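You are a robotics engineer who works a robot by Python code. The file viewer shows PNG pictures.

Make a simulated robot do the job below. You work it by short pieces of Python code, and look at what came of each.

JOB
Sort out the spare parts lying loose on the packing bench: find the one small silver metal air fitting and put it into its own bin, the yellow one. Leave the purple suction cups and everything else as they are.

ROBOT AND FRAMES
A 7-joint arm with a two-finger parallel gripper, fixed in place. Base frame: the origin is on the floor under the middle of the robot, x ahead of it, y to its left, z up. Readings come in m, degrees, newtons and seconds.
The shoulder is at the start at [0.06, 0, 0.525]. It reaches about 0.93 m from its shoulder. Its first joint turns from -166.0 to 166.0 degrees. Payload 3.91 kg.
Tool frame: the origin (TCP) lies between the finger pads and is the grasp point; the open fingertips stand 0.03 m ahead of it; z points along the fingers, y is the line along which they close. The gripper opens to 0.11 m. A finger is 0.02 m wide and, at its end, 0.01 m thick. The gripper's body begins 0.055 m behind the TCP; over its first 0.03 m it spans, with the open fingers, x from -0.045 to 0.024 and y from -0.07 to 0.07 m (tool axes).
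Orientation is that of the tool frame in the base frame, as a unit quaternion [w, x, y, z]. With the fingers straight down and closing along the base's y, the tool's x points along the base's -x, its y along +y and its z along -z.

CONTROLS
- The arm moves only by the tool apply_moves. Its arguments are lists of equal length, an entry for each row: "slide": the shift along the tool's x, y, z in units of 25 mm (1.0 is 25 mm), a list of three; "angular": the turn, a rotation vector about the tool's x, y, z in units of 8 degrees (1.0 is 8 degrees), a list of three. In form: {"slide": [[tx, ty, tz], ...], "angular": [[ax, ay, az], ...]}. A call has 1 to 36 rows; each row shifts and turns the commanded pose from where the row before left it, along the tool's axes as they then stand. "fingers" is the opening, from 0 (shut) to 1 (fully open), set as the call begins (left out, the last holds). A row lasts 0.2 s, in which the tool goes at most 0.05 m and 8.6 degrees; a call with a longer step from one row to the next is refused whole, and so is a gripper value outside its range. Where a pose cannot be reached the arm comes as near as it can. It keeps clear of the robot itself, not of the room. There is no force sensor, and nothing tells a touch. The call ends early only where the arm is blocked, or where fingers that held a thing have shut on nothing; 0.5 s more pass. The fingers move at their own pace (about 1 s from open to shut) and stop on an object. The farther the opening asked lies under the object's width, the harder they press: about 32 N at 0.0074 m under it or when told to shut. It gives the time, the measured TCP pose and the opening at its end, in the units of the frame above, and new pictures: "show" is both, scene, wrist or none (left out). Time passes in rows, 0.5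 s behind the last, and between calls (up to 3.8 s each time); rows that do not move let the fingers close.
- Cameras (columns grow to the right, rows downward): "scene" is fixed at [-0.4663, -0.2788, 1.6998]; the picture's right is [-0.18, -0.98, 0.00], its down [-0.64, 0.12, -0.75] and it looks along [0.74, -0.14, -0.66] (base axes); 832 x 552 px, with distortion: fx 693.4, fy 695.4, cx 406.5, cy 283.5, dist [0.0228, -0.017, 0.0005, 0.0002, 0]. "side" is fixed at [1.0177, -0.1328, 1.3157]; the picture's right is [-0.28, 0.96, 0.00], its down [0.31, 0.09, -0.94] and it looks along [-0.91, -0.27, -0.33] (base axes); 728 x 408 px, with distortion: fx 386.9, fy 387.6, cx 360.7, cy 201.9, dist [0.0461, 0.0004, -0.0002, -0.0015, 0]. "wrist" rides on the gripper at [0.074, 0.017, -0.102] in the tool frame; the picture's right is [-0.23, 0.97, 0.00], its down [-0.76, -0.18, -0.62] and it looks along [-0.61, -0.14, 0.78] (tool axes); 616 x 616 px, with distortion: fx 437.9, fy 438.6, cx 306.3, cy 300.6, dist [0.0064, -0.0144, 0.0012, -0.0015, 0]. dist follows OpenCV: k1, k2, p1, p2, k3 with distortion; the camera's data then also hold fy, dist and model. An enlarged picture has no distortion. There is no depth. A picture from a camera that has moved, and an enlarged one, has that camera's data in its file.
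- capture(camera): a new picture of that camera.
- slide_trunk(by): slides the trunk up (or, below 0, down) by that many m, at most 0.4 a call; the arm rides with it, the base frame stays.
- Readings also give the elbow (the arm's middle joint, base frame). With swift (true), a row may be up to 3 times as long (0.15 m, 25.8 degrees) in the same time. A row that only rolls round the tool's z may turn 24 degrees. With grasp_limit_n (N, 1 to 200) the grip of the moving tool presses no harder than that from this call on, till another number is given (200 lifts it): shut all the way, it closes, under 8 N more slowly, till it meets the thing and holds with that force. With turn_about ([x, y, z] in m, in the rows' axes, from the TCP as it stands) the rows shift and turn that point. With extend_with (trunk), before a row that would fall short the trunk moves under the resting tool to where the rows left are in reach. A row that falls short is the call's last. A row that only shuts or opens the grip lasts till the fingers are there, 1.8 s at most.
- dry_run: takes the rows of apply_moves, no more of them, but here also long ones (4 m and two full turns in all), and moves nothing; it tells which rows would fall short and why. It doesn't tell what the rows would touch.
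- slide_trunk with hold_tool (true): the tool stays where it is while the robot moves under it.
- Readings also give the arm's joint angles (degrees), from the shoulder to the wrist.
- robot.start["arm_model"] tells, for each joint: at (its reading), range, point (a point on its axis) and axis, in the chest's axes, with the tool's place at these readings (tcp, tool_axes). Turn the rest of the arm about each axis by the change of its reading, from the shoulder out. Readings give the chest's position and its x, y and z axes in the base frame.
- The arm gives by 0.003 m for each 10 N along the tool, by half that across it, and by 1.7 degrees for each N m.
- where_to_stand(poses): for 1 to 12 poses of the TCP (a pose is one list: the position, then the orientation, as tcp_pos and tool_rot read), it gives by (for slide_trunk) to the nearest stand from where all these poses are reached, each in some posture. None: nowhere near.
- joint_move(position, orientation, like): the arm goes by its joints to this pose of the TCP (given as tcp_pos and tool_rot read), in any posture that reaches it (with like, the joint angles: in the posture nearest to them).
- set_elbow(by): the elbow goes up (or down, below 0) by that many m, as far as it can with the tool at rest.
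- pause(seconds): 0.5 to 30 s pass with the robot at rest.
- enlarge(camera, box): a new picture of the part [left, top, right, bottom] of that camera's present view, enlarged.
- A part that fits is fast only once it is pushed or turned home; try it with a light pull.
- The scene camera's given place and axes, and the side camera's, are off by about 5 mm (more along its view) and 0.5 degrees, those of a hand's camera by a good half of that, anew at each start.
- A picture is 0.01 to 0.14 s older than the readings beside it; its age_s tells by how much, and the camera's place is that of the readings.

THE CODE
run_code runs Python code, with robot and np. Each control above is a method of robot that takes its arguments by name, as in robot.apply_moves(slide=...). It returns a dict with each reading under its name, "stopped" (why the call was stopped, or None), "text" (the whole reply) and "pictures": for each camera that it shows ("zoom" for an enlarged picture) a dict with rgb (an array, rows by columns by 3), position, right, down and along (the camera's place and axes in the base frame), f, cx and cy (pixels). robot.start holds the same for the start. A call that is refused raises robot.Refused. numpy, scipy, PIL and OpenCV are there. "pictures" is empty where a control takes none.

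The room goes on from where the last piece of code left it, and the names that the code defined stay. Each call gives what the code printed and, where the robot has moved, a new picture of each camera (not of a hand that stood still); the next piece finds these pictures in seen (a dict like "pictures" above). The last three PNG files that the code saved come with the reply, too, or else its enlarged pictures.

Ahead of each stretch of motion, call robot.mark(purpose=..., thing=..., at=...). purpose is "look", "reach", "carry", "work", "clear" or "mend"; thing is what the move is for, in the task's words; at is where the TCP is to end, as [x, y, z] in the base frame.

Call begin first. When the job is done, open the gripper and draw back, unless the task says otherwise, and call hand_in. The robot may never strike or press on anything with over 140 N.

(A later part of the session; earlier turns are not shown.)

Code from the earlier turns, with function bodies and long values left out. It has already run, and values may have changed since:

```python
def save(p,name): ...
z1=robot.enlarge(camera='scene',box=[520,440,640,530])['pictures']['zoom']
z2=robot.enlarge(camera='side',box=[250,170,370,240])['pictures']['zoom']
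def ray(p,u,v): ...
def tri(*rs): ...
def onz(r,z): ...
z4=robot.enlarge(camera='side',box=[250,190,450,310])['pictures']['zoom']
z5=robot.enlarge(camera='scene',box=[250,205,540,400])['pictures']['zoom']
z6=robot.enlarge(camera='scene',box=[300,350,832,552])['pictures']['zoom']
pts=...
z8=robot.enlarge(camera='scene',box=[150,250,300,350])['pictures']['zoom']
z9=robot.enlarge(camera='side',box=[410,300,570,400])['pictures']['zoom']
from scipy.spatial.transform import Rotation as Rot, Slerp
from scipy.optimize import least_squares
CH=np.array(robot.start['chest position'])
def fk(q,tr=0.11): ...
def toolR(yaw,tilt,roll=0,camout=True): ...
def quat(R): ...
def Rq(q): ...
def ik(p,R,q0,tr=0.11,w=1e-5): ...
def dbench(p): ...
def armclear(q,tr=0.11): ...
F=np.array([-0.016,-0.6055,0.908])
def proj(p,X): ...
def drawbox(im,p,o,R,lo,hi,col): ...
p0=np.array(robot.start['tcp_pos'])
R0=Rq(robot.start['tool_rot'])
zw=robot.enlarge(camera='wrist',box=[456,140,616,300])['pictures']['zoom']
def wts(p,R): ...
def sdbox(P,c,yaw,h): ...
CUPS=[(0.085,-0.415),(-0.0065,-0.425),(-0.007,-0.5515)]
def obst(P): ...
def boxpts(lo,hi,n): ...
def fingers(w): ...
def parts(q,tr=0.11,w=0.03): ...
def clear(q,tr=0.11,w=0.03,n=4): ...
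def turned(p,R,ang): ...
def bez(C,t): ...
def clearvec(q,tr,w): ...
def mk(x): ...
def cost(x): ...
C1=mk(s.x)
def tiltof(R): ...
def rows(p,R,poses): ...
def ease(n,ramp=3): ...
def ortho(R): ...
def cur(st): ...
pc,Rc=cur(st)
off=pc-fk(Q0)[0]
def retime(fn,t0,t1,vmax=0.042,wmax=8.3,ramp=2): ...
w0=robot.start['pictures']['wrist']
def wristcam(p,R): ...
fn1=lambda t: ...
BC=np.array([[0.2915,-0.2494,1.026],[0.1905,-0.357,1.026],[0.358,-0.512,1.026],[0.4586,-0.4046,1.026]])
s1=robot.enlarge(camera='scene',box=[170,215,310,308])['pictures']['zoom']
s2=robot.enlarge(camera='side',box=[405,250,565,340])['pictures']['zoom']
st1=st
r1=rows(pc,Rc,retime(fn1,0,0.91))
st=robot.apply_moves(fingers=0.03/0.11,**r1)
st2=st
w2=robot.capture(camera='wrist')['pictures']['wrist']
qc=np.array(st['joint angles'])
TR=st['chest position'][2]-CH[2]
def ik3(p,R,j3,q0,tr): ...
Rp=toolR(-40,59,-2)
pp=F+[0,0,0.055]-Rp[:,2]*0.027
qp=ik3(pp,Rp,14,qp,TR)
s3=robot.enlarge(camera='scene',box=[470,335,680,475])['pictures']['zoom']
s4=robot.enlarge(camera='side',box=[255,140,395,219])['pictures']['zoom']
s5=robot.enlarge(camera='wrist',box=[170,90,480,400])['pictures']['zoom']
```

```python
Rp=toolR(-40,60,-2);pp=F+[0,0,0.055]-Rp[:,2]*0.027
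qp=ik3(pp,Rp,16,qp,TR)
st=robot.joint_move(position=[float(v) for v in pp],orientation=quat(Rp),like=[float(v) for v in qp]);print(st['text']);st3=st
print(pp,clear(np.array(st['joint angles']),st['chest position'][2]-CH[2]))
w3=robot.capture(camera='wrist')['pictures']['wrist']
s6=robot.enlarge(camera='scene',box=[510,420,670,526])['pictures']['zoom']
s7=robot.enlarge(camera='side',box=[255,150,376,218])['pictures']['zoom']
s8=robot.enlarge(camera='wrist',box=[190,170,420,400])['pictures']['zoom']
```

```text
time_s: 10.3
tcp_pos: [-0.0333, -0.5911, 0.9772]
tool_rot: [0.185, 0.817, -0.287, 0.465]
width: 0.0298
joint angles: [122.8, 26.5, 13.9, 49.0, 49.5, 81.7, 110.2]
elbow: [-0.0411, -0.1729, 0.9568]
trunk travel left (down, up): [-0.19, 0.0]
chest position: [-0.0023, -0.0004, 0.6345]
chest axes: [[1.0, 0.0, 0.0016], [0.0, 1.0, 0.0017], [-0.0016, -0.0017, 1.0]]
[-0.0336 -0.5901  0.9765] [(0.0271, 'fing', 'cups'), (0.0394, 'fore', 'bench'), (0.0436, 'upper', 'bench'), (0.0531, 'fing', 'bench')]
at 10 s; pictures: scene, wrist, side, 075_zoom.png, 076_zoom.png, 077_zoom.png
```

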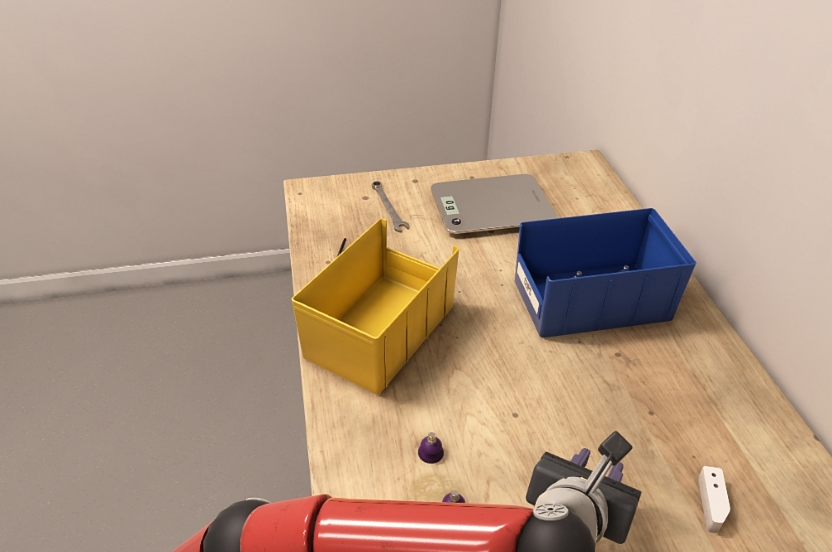

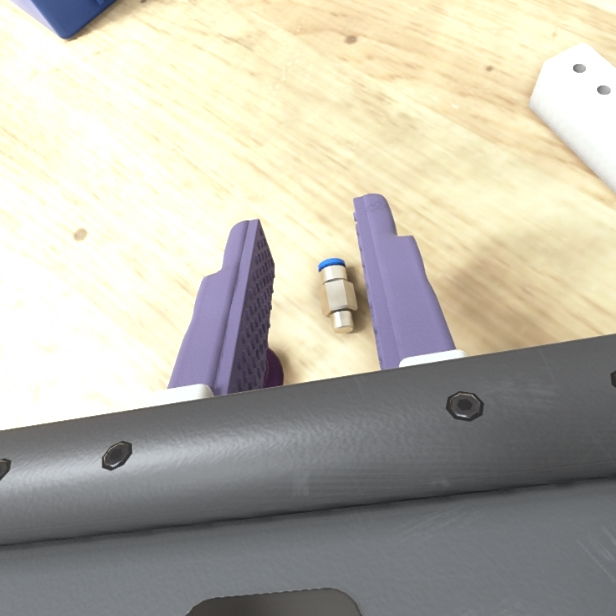

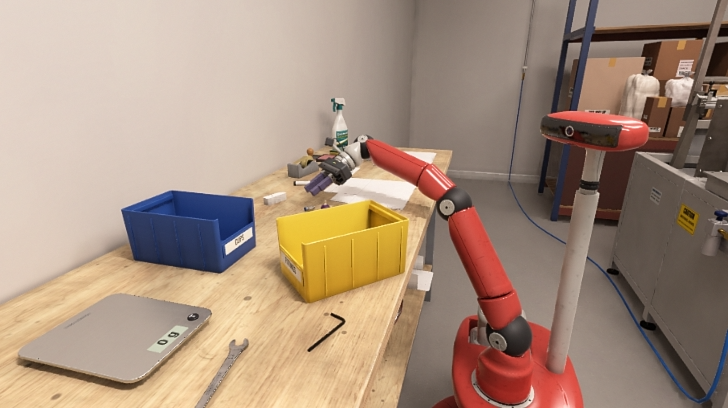

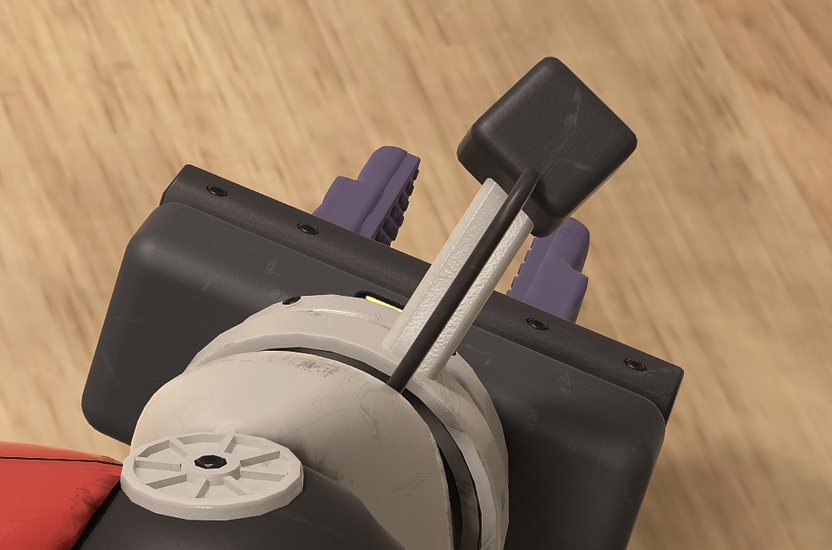

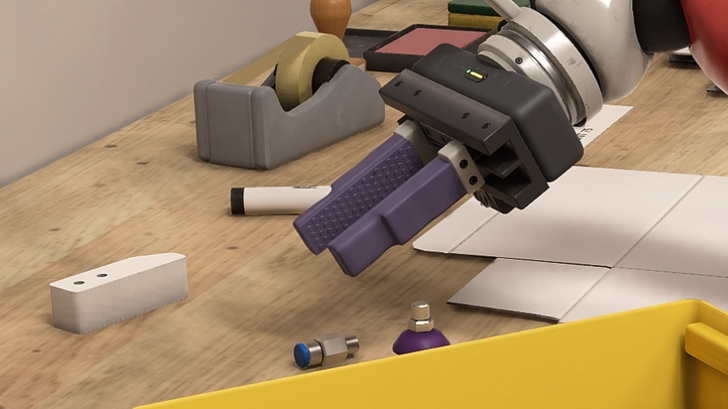

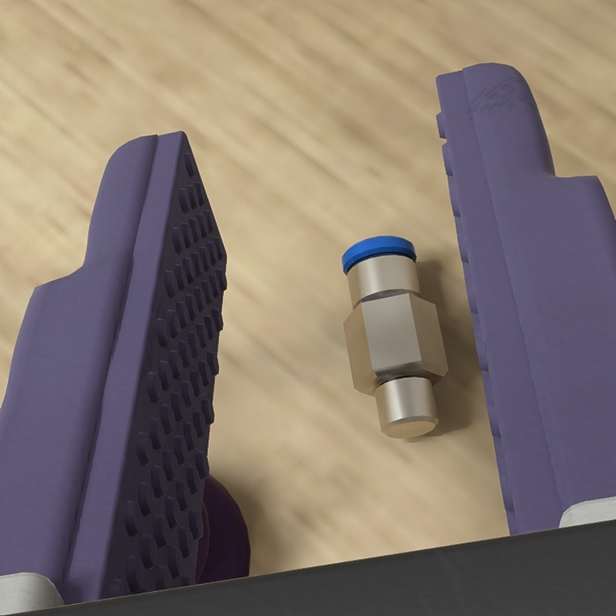

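```python
ST=[robot.start,st1,st2,st3]
# (picture, camera, pose index, {feature:(u,v)})
OBS=[
(s6,'scene',3,{'s-2':(216,190),'s-1':(308,228),'s+1':(537,324),'s+2':(634,364),'f-+':(420,157)}),
(s7,'side',3,{'s+2':(398,84),'s+1':(417,93),'s-1':(466,115),'s-2':(486,125),'f++':(297,224),'f+-':(317,254)}),
(s4,'side',2,{'s+2':(360,62),'s+1':(384,78),'s-1':(441,117),'s-2':(465,134),'f++':(280,212),'f+-':(295,233)}),
(s3,'scene',2,{'s-2':(110,264),'s-1':(178,268),'s+1':(351,281),'s+2':(425,286),'K2':(714,306)}),
(s1,'scene',1,{'s-2':(325,279),'s-1':(245,287)}),
(z8,'scene',0,{'s-2':(475,344),'s-1':(404,352)}),
(s2,'side',1,{'t-2':(212,121),'t-1':(274,129),'t+1':(427,151),'t+2':(491,160)}),
(z9,'side',0,{'t-2':(189,141),'t-1':(240,150),'t+1':(372,174),'t+2':(426,184)}),
(w3,'wrist',3,{'s-1':(117,455),'s+1':(465,405),'K1':(80,234),'K2':(350,39),'H1':(579,68),'H2':(603,90)}),
(s8,'wrist',3,{'f-+':(183,131),'f--':(227,258),'f++':(436,76),'X1':(362,303),'X2':(372,370),'X3':(409,294),'X4':(422,361),'XC':(391,332)}),
(zw,'wrist',0,{'f++':(96,122),'f+-':(92,325)}),
(s5,'wrist',2,{'K1':(38,268),'K2':(574,38)}),
(z6,'scene',0,{'K1':(338,310),'K2':(550,306),'H1':(648,401),'H2':(651,418)}),
(z1,'scene',0,{'X1':(497,260),'X2':(482,304),'X3':(537,275),'X4':(521,318),'XC':(509,289),'CUP':(265,221)}),
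(z2,'side',0,{'H1':(120,158),'H2':(142,150),'XC':(362,210),'CUP':(451,179)}),
(z5,'scene',0,{k:v[0] for k,v in pts.items()}),
(z4,'side',0,{k:v[1] for k,v in pts.items()}),
]
def corr(p,cam,stt,x):
    i={'scene':0,'side':6,'wrist':12}[cam];dt=x[i:i+3];dr=x[i+3:i+6]
    if cam=='wrist':
        R=cur(stt)[1];dt=R@dt;dr=R@dr
    c=dict(p);T=Rot.from_rotvec(dr).as_matrix();c['position']=p['position']+dt
    for k in('right','down','along'):c[k]=T@p[k]
    return c
def bundle():
    names=sorted({k for o in OBS for k in o[3] if k[0].isupper()})
    X0=[tri(*[ray(o[0],*o[3][k]) for o in OBS if k in o[3]])[0] for k in names]
    nS=len(ST);b=27+6*nS
    x0=np.r_[np.zeros(18),[0.024,0.025,0.045,-0.06,-0.024,0.0005,0.0098,0.028,0],np.zeros(6*nS),np.ravel(X0)]
    def res(x,show=False):
        xs,y1,y2,zs,xt,dl,fx,fz,_=x[18:27];r=[]
        for p,cam,i,ob in OBS:
            c=corr(p,cam,ST[i],x);P,R=cur(ST[i]);e=x[27+6*i:33+6*i];E=Rot.from_rotvec(e[3:]).as_matrix()
            if cam=='wrist':
                c['position']=P+e[:3]+E@(c['position']-P)
                for k in('right','down','along'):c[k]=E@c[k]
            P=P+e[:3];R=E@R
            for k,uv in ob.items():
                sg=1.2
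                if k[0] in 'st': X=P+R@[xs if k[0]=='s' else xt,float(k[1]+'1')*(y1 if k[2]=='1' else y2),zs]
                elif k[0]=='f': X=P+R@[float(k[2]+'1')*fx,float(k[1]+'1')*(ST[i]['width']/2+dl),fz];sg=2.5
                else:
                    j=b+3*names.index(k);X=x[j:j+3]
                    if k in pts: sg=3
                d=proj(c,X)[0]-uv;r.append(d/sg)
                if show and np.abs(d).max()>2:print(cam,i,k,d.round(1))
        sig=np.r_[[.005]*3,[.007]*3,[.005]*3,[.007]*3,[.003]*3,[.004]*3]
        return np.r_[np.concatenate(r),x[:18]/sig,(xs+xt)/0.0005,(fx-0.0098)/0.0005,(fz-0.0295)/0.001,x[26],x[27:b]/np.tile([.0004]*3+[.002]*3,nS)]
    s=least_squares(res,x0,x_scale=0.001);res(s.x,True)
    sd=np.sqrt(np.diag(np.linalg.inv(s.jac.T@s.jac)))
    print('cost',s.cost,'\n',s.x[:18].reshape(3,6),s.x[18:26])
    W={k:s.x[b+3*j:b+3*j+3] for j,k in enumerate(names)}
    for j,k in enumerate(names):print(k,W[k],sd[b+3*j:b+3*j+3])
    return s.x,W
xc,W=bundle()
```

```text
scene 3 f-+ [-1.8  3.5]
side 3 f++ [3.  5.9]
side 3 f+- [1.7 4.5]
side 2 f++ [3.  4.8]
side 2 f+- [1.9 4.1]
wrist 3 s+1 [-1.1  2.1]
wrist 3 f-+ [4.1 5.2]
wrist 3 f-- [1.2 6.2]
wrist 3 f++ [-4.5 11.2]
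wrist 0 f++ [  3.3 -13.4]
wrist 0 f+- [ 1.  -5.9]
cost 83.9402980192246 
 [[ 0.0005  0.0046  0.0009 -0.0068  0.0075  0.0043]
 [ 0.0069  0.003   0.0033 -0.0055  0.001   0.0034]
 [ 0.0031 -0.0031 -0.0003 -0.0017 -0.0051 -0.0109]] [ 0.0247  0.0254  0.0461 -0.0654 -0.0246  0.0006  0.01    0.0293]
A [ 0.2837 -0.2495  1.0252] [0.0022 0.0012 0.0017]
Ab [ 0.2844 -0.2551  0.8987] [0.002  0.0013 0.0018]
B [ 0.1849 -0.3581  1.0247] [0.0022 0.0012 0.0019]
C [ 0.3564 -0.5132  1.0251] [0.0021 0.0014 0.0017]
CUP [-0.0101 -0.5542  0.9409] [0.0007 0.0006 0.0009]
Cb [ 0.3557 -0.5105  0.9014] [0.002  0.0015 0.0019]
D [ 0.455  -0.4054  1.0247] [0.0021 0.0014 0.0016]
H1 [-0.0338 -0.7614  0.9268] [0.0009 0.0009 0.001 ]
H2 [-0.0488 -0.7558  0.927 ] [0.0009 0.001  0.001 ]
K1 [ 0.1214 -0.5455  0.8989] [0.0013 0.0007 0.0019]
K2 [ 0.0904 -0.7404  0.9011] [0.0012 0.0015 0.0018]
X1 [-0.0116 -0.6097  0.9137] [0.001  0.0008 0.0018]
X2 [-0.0215 -0.6019  0.9149] [0.0009 0.0007 0.0016]
X3 [-0.0173 -0.6157  0.9155] [0.001  0.0008 0.0018]
X4 [-0.0273 -0.6079  0.9169] [0.0008 0.0008 0.0016]
XC [-0.0194 -0.6088  0.9151] [0.0007 0.0007 0.0009]
at 10 s; pictures: none, as the robot has not moved
```

```python
def camM(c): return np.c_[c['right'],c['down'],c['along']]
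def toolfromcam(c):
    T=ortho(camM(c)@camM(w0).T);return c['position']-T@(w0['position']-p0),T@R0
for s_,cs in ((robot.start,[w0,zw]),(st2,[w2,s5]),(st3,[w3,s8,seen['wrist']])):
    for c in cs:
        P,R=toolfromcam(c);print(P,P-cur(s_)[0],np.degrees(Rot.from_matrix(R@cur(s_)[1].T).as_rotvec()),c.get('age_s'))
w3b=robot.capture(camera='wrist');print(w3b['text']);w3b=w3b['pictures']['wrist']
s6b=robot.enlarge(camera='scene',box=[510,420,670,526])['pictures']['zoom']
s7b=robot.enlarge(camera='side',box=[255,150,376,218])['pictures']['zoom']
s8b=robot.enlarge(camera='wrist',box=[190,170,420,400])['pictures']['zoom']
print({k:v for k,v in s8b.items() if k!='rgb'},{k:v for k,v in zw.items() if k!='rgb'})
```

```text
[ 0.4346 -0.1039  0.8296] [0. 0. 0.] [ 0. -0.  0.] 0.047
[ 0.4346 -0.1039  0.8296] [0. 0. 0.] [ 0. -0.  0.] 0.047
[ 0.0296 -0.5493  1.0197] [ 0.0037 -0.0014  0.0025] [-0.061   0.2293 -0.4119] 0.048
[ 0.0296 -0.5493  1.0197] [ 0.0037 -0.0014  0.0025] [-0.061   0.2293 -0.4119] 0.048
[-0.0324 -0.5944  0.9781] [ 0.0009 -0.0033  0.0009] [ 0.0338  0.1509 -0.0241] 0.027
[-0.0324 -0.5944  0.9781] [ 0.0009 -0.0033  0.0009] [ 0.0338  0.1509 -0.0241] 0.027
[-0.0324 -0.5944  0.9781] [ 0.0009 -0.0033  0.0009] [ 0.0338  0.1509 -0.0241] 0.027
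taken
{'position': array([-0.0822, -0.5686,  1.0924]), 'right': array([-0.714 , -0.6811, -0.1626]), 'down': array([-0.6015,  0.7154, -0.3555]), 'along': array([ 0.3584, -0.156 , -0.9205]), 'f': 1172.6, 'cx': 310.8, 'cy': 350.0, 'age_s': 0.027} {'position': array([ 0.3634, -0.0878,  0.9339]), 'right': array([ 0.2272,  0.9738, -0.0012]), 'down': array([ 0.7626, -0.1771,  0.6221]), 'along': array([ 0.6057, -0.1423, -0.7829]), 'f': 1667.7, 'cx': -570.9, 'cy': 616.7, 'age_s': 0.047}
at 10 s; pictures: 080_zoom.png, 081_zoom.png, 082_zoom.png
```

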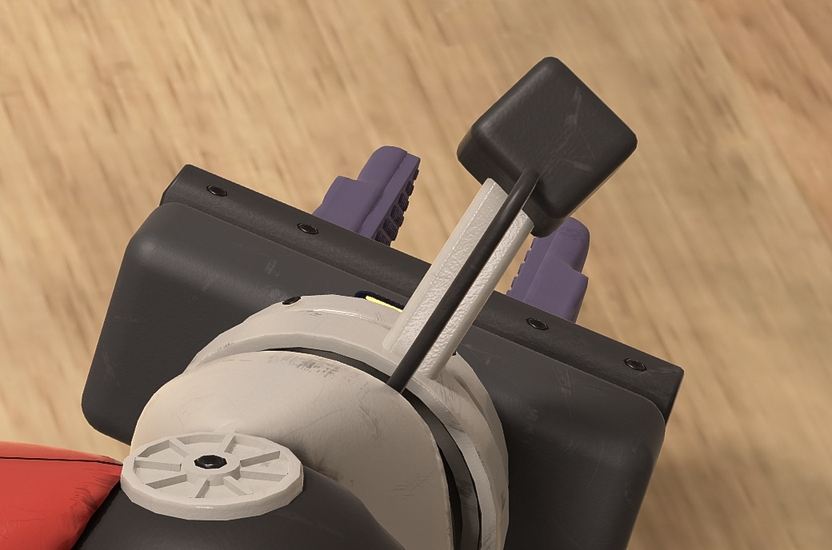

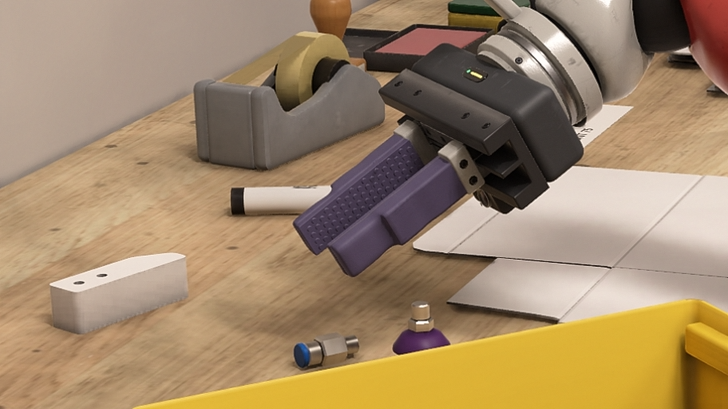

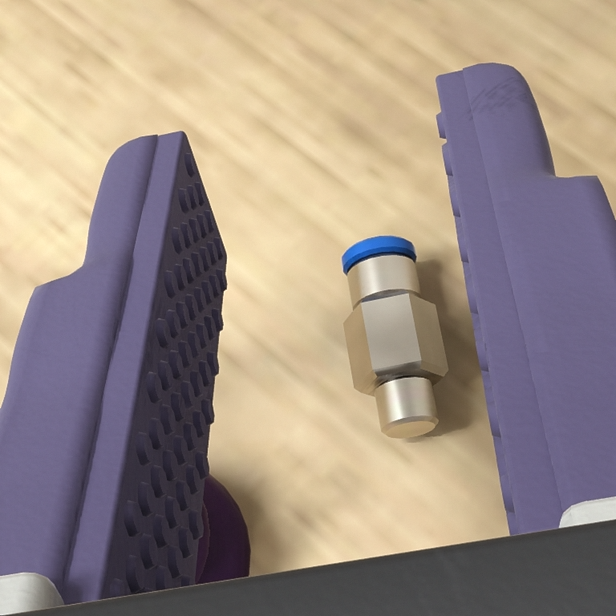

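```python
for s_,c in ((robot.start,w0),(st2,w2),(st3,w3)):
    P,R=cur(s_);print(R.T@(c['position']-P),(R.T@camM(c)).T.ravel())
P3,R3=cur(st3);CT=R3.T@(w3['position']-P3);CM=R3.T@camM(w3)
def corr(p,cam,stt,x):
    i={'scene':0,'side':6,'wrist':12}[cam];dt=x[i:i+3];dr=x[i+3:i+6];c=dict(p);T=Rot.from_rotvec(dr).as_matrix()
    if cam=='wrist':
        P,R=cur(stt);c['position']=P+R@(CT+dt);M=R@T@CM
    else: c['position']=p['position']+dt;M=T@camM(p)
    c['right'],c['down'],c['along']=M.T
    return c
def bundle(ref):
    names=sorted({k for o in OBS for k in o[3] if k[0].isupper()})
    X0=[tri(*[ray(o[0],*o[3][k]) for o in OBS if k in o[3]])[0] for k in names]
    nS=len(ST);b=27+6*nS
    x0=np.r_[np.zeros(18),[0.024,0.025,0.045,-0.06,-0.024,0.0005,0.0098,0.028,0],np.zeros(6*nS),np.ravel(X0)]
    ps=np.tile([.0012]*3+[.003]*3,(nS,1));ps[ref,:3]=1e-5
    def res(x,show=False):
        xs,y1,y2,zs,xt,dl,fx,fz,_=x[18:27];r=[]
        for p,cam,i,ob in OBS:
            c=corr(p,cam,ST[i],x);P,R=cur(ST[i]);e=x[27+6*i:33+6*i];E=Rot.from_rotvec(e[3:]).as_matrix()
            if cam=='wrist':
                c['position']=P+e[:3]+E@(c['position']-P)
                for k in('right','down','along'):c[k]=E@c[k]
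            P=P+e[:3];R=E@R
            for k,uv in ob.items():
                sg=1.2
                if k[0] in 'st': X=P+R@[xs if k[0]=='s' else xt,float(k[1]+'1')*(y1 if k[2]=='1' else y2),zs]
                elif k[0]=='f': X=P+R@[float(k[2]+'1')*fx,float(k[1]+'1')*(ST[i]['width']/2+dl),fz];sg=2.5
                else:
                    j=b+3*names.index(k);X=x[j:j+3]
                    if k in pts: sg=3
                d=proj(c,X)[0]-uv;r.append(d/sg)
                if show and np.abs(d).max()>2:print(cam,i,k,d.round(1))
        sig=np.r_[[.005]*3,[.007]*3,[.005]*3,[.007]*3,[.003]*3,[.004]*3]
        return np.r_[np.concatenate(r),x[:18]/sig,(xs+xt)/0.0005,(fx-0.0098)/0.0005,(fz-0.0295)/0.0005,x[26],x[27:b]/ps.ravel()]
    s=least_squares(res,x0,x_scale=0.001);res(s.x,True)
    sd=np.sqrt(np.diag(np.linalg.inv(s.jac.T@s.jac)))
    print('cost',s.cost,'\n',s.x[:18].reshape(3,6),s.x[18:26],'\n',s.x[27:b].reshape(-1,6))
    W={k:s.x[b+3*j:b+3*j+3] for j,k in enumerate(names)}
    for j,k in enumerate(names):print(k,W[k],sd[b+3*j:b+3*j+3])
    return s.x,W
xc,W=bundle(3)
c8=corr(s8,'wrist',st3,xc);zc_=W['XC'][2]-0.008
for u in ((344,322),(355,388),(435,304),(447,372)):print(onz(ray(c8,*u),zc_))
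```

```text
[ 0.071   0.0163 -0.1044] [-0.2272  0.9738  0.0036 -0.7638 -0.1759 -0.6209 -0.6041 -0.1439  0.7838]
[ 0.0759  0.0159 -0.1026] [-0.2286  0.9736 -0.0039 -0.7606 -0.181  -0.6235 -0.6077 -0.1395  0.7818]
[ 0.0733  0.0182 -0.1023] [-0.2263  0.9741  0.0022 -0.7625 -0.1758 -0.6226 -0.6062 -0.1426  0.7825]
side 3 f++ [1.9 2.8]
wrist 3 f-- [-1.4 -2.5]
cost 13.675554394524545 
 [[ 0.0006  0.0007 -0.0026 -0.0022  0.0049  0.0048]
 [ 0.0048  0.0018  0.0013 -0.0022  0.0024  0.0039]
 [ 0.0001 -0.0026  0.0009 -0.0012 -0.0013  0.0034]] [ 0.0228  0.0253  0.0459 -0.0646 -0.0228  0.0009  0.0096  0.0293] 
 [[ 0.     -0.0003  0.0009 -0.0003  0.     -0.0002]
 [ 0.     -0.0002 -0.0004 -0.0002  0.0001 -0.0005]
 [ 0.0014  0.0004  0.0014 -0.0013  0.0011 -0.0014]
 [-0.     -0.     -0.      0.0015 -0.0006  0.0025]]
A [ 0.284  -0.2499  1.025 ] [0.0023 0.0013 0.0017]
Ab [ 0.2848 -0.2549  0.8991] [0.0021 0.0014 0.0018]
B [ 0.1851 -0.3583  1.0241] [0.0022 0.0013 0.0018]
C [ 0.3564 -0.5128  1.024 ] [0.0021 0.0014 0.0017]
CUP [-0.0096 -0.5534  0.94  ] [0.0005 0.0005 0.0008]
Cb [ 0.3558 -0.5095  0.9008] [0.002  0.0015 0.0019]
D [ 0.4551 -0.4051  1.0239] [0.0022 0.0014 0.0017]
H1 [-0.0335 -0.7597  0.9247] [0.0007 0.0008 0.0009]
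H2 [-0.0485 -0.7541  0.9249] [0.0007 0.0008 0.0009]
K1 [ 0.1197 -0.5454  0.9009] [0.0015 0.0006 0.0019]
K2 [ 0.0894 -0.7378  0.9011] [0.0014 0.0015 0.002 ]
X1 [-0.0105 -0.6089  0.9119] [0.0009 0.0007 0.0018]
X2 [-0.0205 -0.601   0.9133] [0.0007 0.0005 0.0015]
X3 [-0.0164 -0.6147  0.9139] [0.0009 0.0007 0.0018]
X4 [-0.0263 -0.6069  0.9154] [0.0007 0.0006 0.0015]
XC [-0.0186 -0.6077  0.9141] [0.0005 0.0004 0.0008]
[-0.0085 -0.6059  0.9061]
[-0.0181 -0.5983  0.9061]
[-0.0184 -0.6184  0.9061]
[-0.0281 -0.6104  0.9061]
at 10 s; pictures: none, as the robot has not moved
```

```python
F=np.array([-0.0184,-0.608,0.907]);CUPS[2]=(-0.0096,-0.5534)
YC=np.mean([W[k][:2] for k in 'ABCD'],axis=0);d=(W['D']-W['A']+W['C']-W['B']);YYAW=np.degrees(np.arctan2(d[1],d[0]));print(YC,YYAW,np.linalg.norm(d)/2,np.linalg.norm(W['A']-W['B']))
av=np.array([np.cos(np.radians(-39)),np.sin(np.radians(-39)),0]);nv=np.array([-av[1],av[0],0])
Rg=toolR(-39,52,-1)
corner=F+0.002*av;corner[2]=0.902
pg=corner-Rg@np.array([-0.01,0,0.03])
qn=np.array(st3['joint angles'])
def lin(pa,Ra,pb,Rb):
    sl=Slerp([0,1],Rot.from_matrix([Ra,Rb]));return lambda t:(pa+(pb-pa)*t,sl(min(1,max(0,t))).as_matrix())
pm=pg+[0,0,0.007]
fn=lin(P3,Rp,pm,Rg)
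for p,R in [fn(t) for t in np.linspace(0,1,5)]+[(pg,Rg)]:
    q,e=ik(p,R,qn,TR);print(p,q.round(0),clear(q,TR,w=0.026))
r2=rows(P3,Rp,[fn(t) for t in ease(6,2)]);print(robot.dry_run(**r2)['text'])
robot.mark(purpose='reach',thing='silver metal air fitting',at=[float(v) for v in pg])
st=robot.apply_moves(fingers=0.026/0.11,**r2);print(st['text']);st4=st;print(pm)
w4=robot.capture(camera='wrist')['pictures']['wrist']
s9=robot.enlarge(camera='scene',box=[510,430,670,536])['pictures']['zoom']
s10=robot.enlarge(camera='side',box=[255,160,376,228])['pictures']['zoom']
s11=robot.enlarge(camera='wrist',box=[190,170,420,400])['pictures']['zoom']
```

```text
[ 0.3201 -0.3815] -42.14061950920377 0.23077573957013692 0.14677063701486848
[-0.0333 -0.5911  0.9772] [123.  27.  14.  48.  49.  82. 111.] [(0.0278, 'fing', 'cups'), (0.0366, 'fore', 'bench'), (0.0396, 'upper', 'bench'), (0.0528, 'fing', 'bench')]
[-0.0325 -0.5928  0.9667] [122.  27.  13.  48.  48.  82. 111.] [(0.0204, 'fing', 'cups'), (0.0337, 'fore', 'bench'), (0.0366, 'upper', 'bench'), (0.0417, 'fing', 'bench')]
[-0.0317 -0.5945  0.9563] [121.  28.  13.  48.  46.  83. 111.] [(0.0155, 'fing', 'cups'), (0.0306, 'fing', 'bench'), (0.0307, 'fore', 'bench'), (0.0335, 'upper', 'bench')]
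[-0.0309 -0.5962  0.9458] [120.  28.  12.  49.  44.  83. 111.] [(0.0124, 'fing', 'cups'), (0.0196, 'fing', 'bench'), (0.0277, 'fore', 'bench'), (0.0301, 'upper', 'bench')]
[-0.0301 -0.5979  0.9353] [119.  29.  12.  49.  43.  83. 111.] [(0.0083, 'fing', 'cups'), (0.0086, 'fing', 'bench'), (0.0245, 'fore', 'bench'), (0.0266, 'upper', 'bench')]
[-0.0301 -0.5979  0.9283] [120.  28.  12.  51.  43.  82. 110.] [(0.0016, 'fing', 'bench'), (0.0059, 'fing', 'cups'), (0.0264, 'fore', 'bench'), (0.0265, 'body', 'bench')]
rows 6 max step 0.01062997815596366 2.0245043985065116
every row is in reach
time_s: 11.8
tcp_pos: [-0.0301, -0.5963, 0.9342]
tool_rot: [0.153, 0.848, -0.297, 0.412]
width: 0.0256
joint angles: [119.3, 27.6, 11.3, 50.2, 43.2, 82.9, 110.7]
elbow: [-0.0346, -0.1871, 0.9486]
joints allow a turn about the tool's z of: [60.0, -310.0]
trunk travel left (down, up): [-0.19, 0.0]
chest position: [-0.0023, -0.0005, 0.6344]
chest axes: [[1.0, 0.0, 0.0015], [0.0, 1.0, 0.0018], [-0.0015, -0.0018, 1.0]]
[-0.0301 -0.5979  0.9353]
at 12 s; pictures: scene, wrist, side, 086_zoom.png, 087_zoom.png, 088_zoom.png
```

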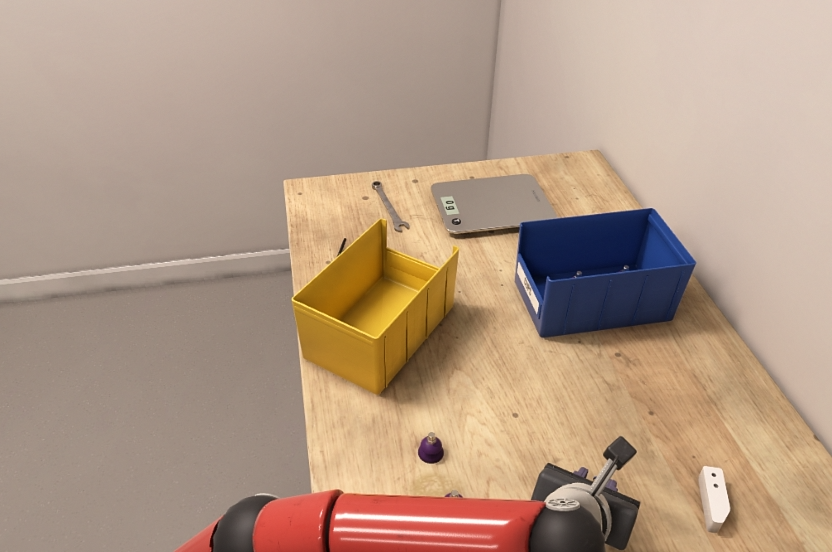

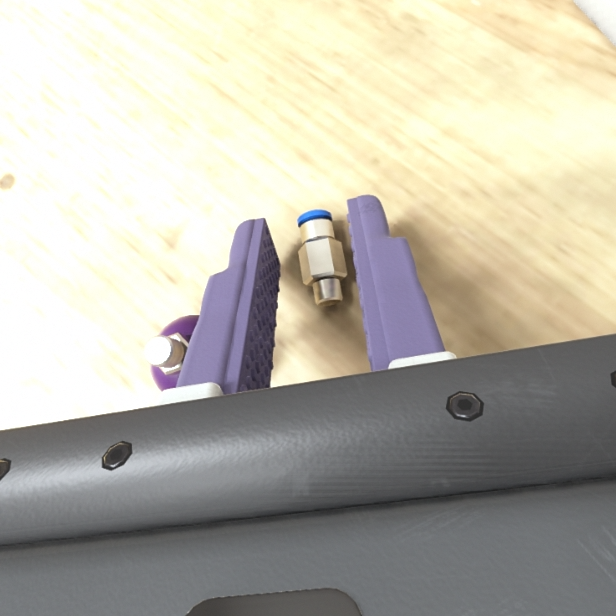

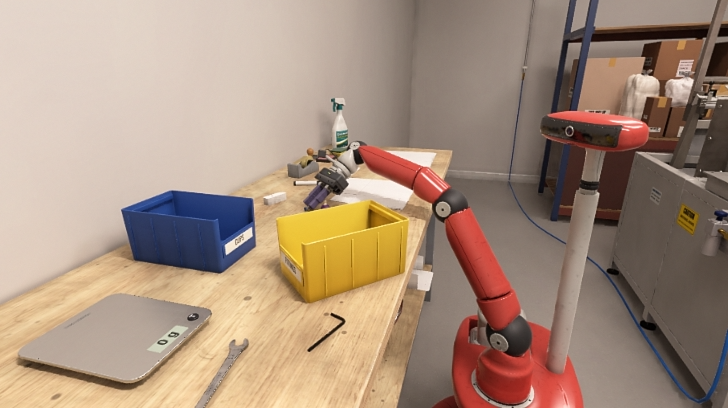

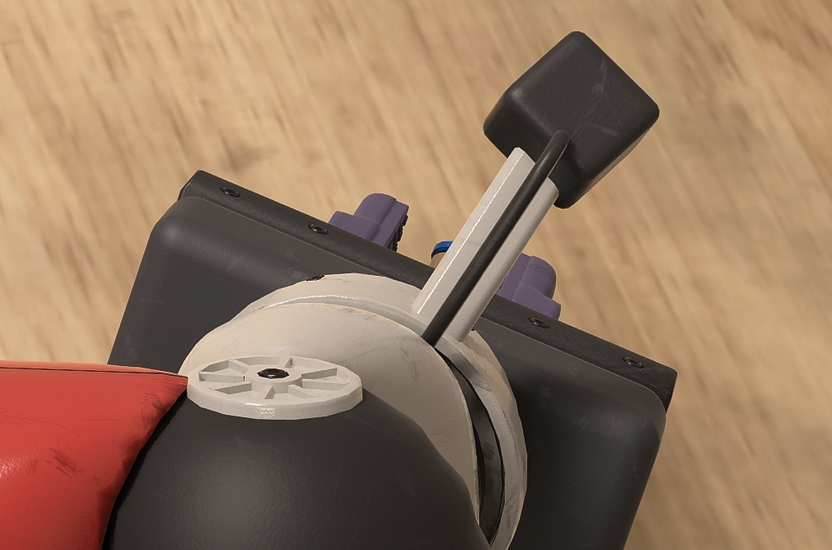

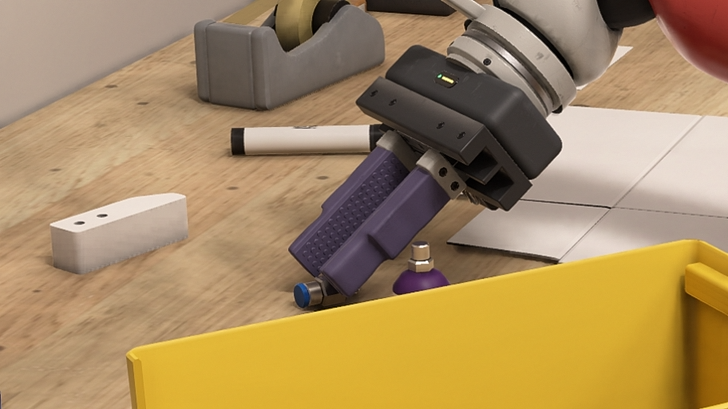

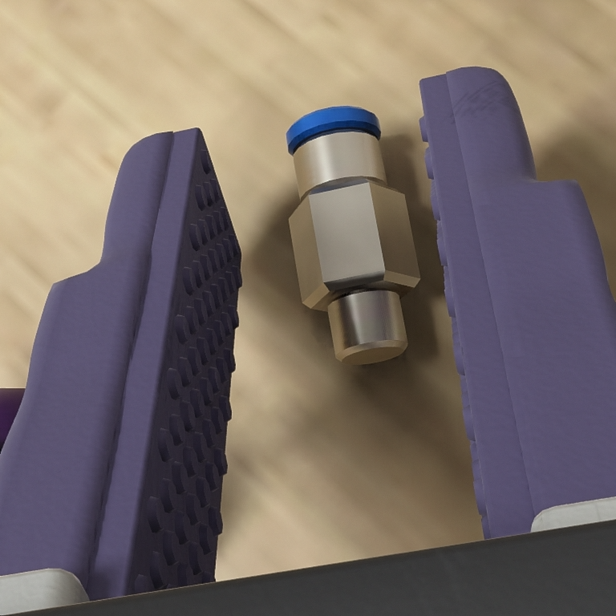

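```python
ST.append(dict(tcp_pos=list(pm),tool_rot=quat(Rg),width=st4['width']))
OBS+=[(s9,'scene',4,{'s-2':(229,192),'s-1':(318,229),'s+1':(538,322),'s+2':(632,362)}),
(s10,'side',4,{'s+2':(374,93),'s+1':(393,102),'s-1':(441,125),'s-2':(461,135),'f++':(293,251),'CUP':(420,244),'H1':(79,223),'H2':(101,215)}),
(s11,'wrist',4,{'f-+':(199,127),'f--':(242,255),'f++':(419,80),'X1':(310,196),'X2':(323,282),'X3':(369,183),'X4':(384,271),'XC':(346.5,233)}),
(w4,'wrist',4,{'K1':(7,181)})]
xc,W=bundle(4)
c11=corr(s11,'wrist',ST[4],xc);zc_=W['XC'][2]-0.007
E_=np.array([onz(ray(c11,*u),zc_) for u in ((289,219),(302,302),(404,195),(420,279))]);print(E_,E_.mean(0))
Fm=E_.mean(0);print('in tool at grasp',Rg.T@(Fm-pg),'a,n offset',(Fm-F)@av,(Fm-F)@nv)
```

```text
side 3 f++ [2.  2.5]
wrist 0 f+- [1.3 2.7]
cost 17.26302987666315 
 [[-0.0008  0.0001 -0.002  -0.0024  0.0046  0.0051]
 [ 0.005   0.0022  0.0021 -0.002   0.0013  0.005 ]
 [-0.     -0.0025  0.0009 -0.0012 -0.0002  0.0038]] [ 0.0227  0.0253  0.046  -0.0645 -0.0227  0.0009  0.0096  0.0294] 
 [[ 0.0001 -0.0003  0.0007 -0.0002  0.     -0.    ]
 [ 0.     -0.0002 -0.0004 -0.      0.0001 -0.0004]
 [ 0.0013 -0.0006  0.001  -0.001   0.0009 -0.0014]
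 [-0.0002 -0.0011 -0.0007  0.0017  0.      0.0028]
 [-0.      0.     -0.     -0.0009 -0.0009 -0.0003]]
A [ 0.2841 -0.2503  1.0247] [0.0023 0.0013 0.0017]
Ab [ 0.2849 -0.2553  0.8986] [0.0021 0.0014 0.0018]
B [ 0.1852 -0.3589  1.0237] [0.0022 0.0013 0.0018]
C [ 0.3567 -0.5135  1.0237] [0.0021 0.0014 0.0017]
CUP [-0.0097 -0.5545  0.9392] [0.0005 0.0004 0.0007]
Cb [ 0.3561 -0.5102  0.9004] [0.002  0.0015 0.0019]
D [ 0.4554 -0.4056  1.0238] [0.0022 0.0014 0.0017]
H1 [-0.0335 -0.7614  0.9236] [0.0006 0.0006 0.0008]
H2 [-0.0484 -0.756   0.9237] [0.0006 0.0006 0.0008]
K1 [ 0.1207 -0.5466  0.899 ] [0.0012 0.0005 0.0014]
K2 [ 0.0899 -0.7395  0.8998] [0.0014 0.0014 0.0019]
X1 [-0.0108 -0.61    0.9113] [0.0007 0.0004 0.0015]
X2 [-0.0205 -0.6023  0.9122] [0.0005 0.0004 0.0012]
X3 [-0.0163 -0.616   0.9128] [0.0006 0.0005 0.0015]
X4 [-0.0262 -0.6082  0.9142] [0.0005 0.0004 0.0012]
XC [-0.0187 -0.609   0.9131] [0.0004 0.0003 0.0008]
[[-0.0089 -0.6065  0.9061]
 [-0.0183 -0.5991  0.9061]
 [-0.0188 -0.6191  0.9061]
 [-0.0283 -0.6117  0.9061]] [-0.0186 -0.6091  0.9061]
in tool at grasp [-0.0077  0.001   0.0263] a,n offset 0.0005528166415784775 -0.000976145618779144
at 12 s; pictures: none, as the robot has not moved
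```

```python
pg=pm+0.0008*av-0.001*nv+[0,0,-0.008]
fn=lin(pm,Rg,pg,Rg)
st=robot.apply_moves(**rows(pm,Rg,[fn(0.6),fn(1)]));print(st['text'])
if st['stopped'] is None:
    st=robot.apply_moves(slide=[[0,0,0]],angular=[[0,0,0]],fingers=0,grasp_limit_n=18);print(st['text']);st5=st
s12=robot.enlarge(camera='side',box=[255,160,376,228])['pictures']['zoom']
s13=robot.enlarge(camera='wrist',box=[190,170,420,400])['pictures']['zoom']
```

```text
rows 2 max step 0.004861110984127015 3.9780652457043215e-15
time_s: 12.5
tcp_pos: [-0.029, -0.598, 0.9275]
tool_rot: [0.152, 0.848, -0.297, 0.412]
width: 0.0256
joint angles: [119.3, 27.5, 11.3, 51.8, 43.4, 81.9, 109.7]
elbow: [-0.0359, -0.1846, 0.9512]
joints allow a turn about the tool's z of: [60.0, -310.0]
trunk travel left (down, up): [-0.19, 0.0]
chest position: [-0.0023, -0.0005, 0.6344]
chest axes: [[1.0, 0.0, 0.0016], [0.0, 1.0, 0.0018], [-0.0016, -0.0018, 1.0]]
time_s: 13.8
tcp_pos: [-0.0287, -0.5977, 0.9278]
tool_rot: [0.154, 0.848, -0.297, 0.411]
width: 0.0149
joint angles: [119.2, 27.4, 11.2, 51.8, 43.3, 81.8, 109.7]
elbow: [-0.0323, -0.1829, 0.9516]
joints allow a turn about the tool's z of: [60.0, -310.0]
trunk travel left (down, up): [-0.19, 0.0]
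chest position: [-0.0023, -0.0003, 0.6344]
chest axes: [[1.0, 0.0, 0.0015], [0.0, 1.0, 0.0016], [-0.0015, -0.0016, 1.0]]
at 14 s; pictures: scene, wrist, side, 092_zoom.png, 093_zoom.png
```

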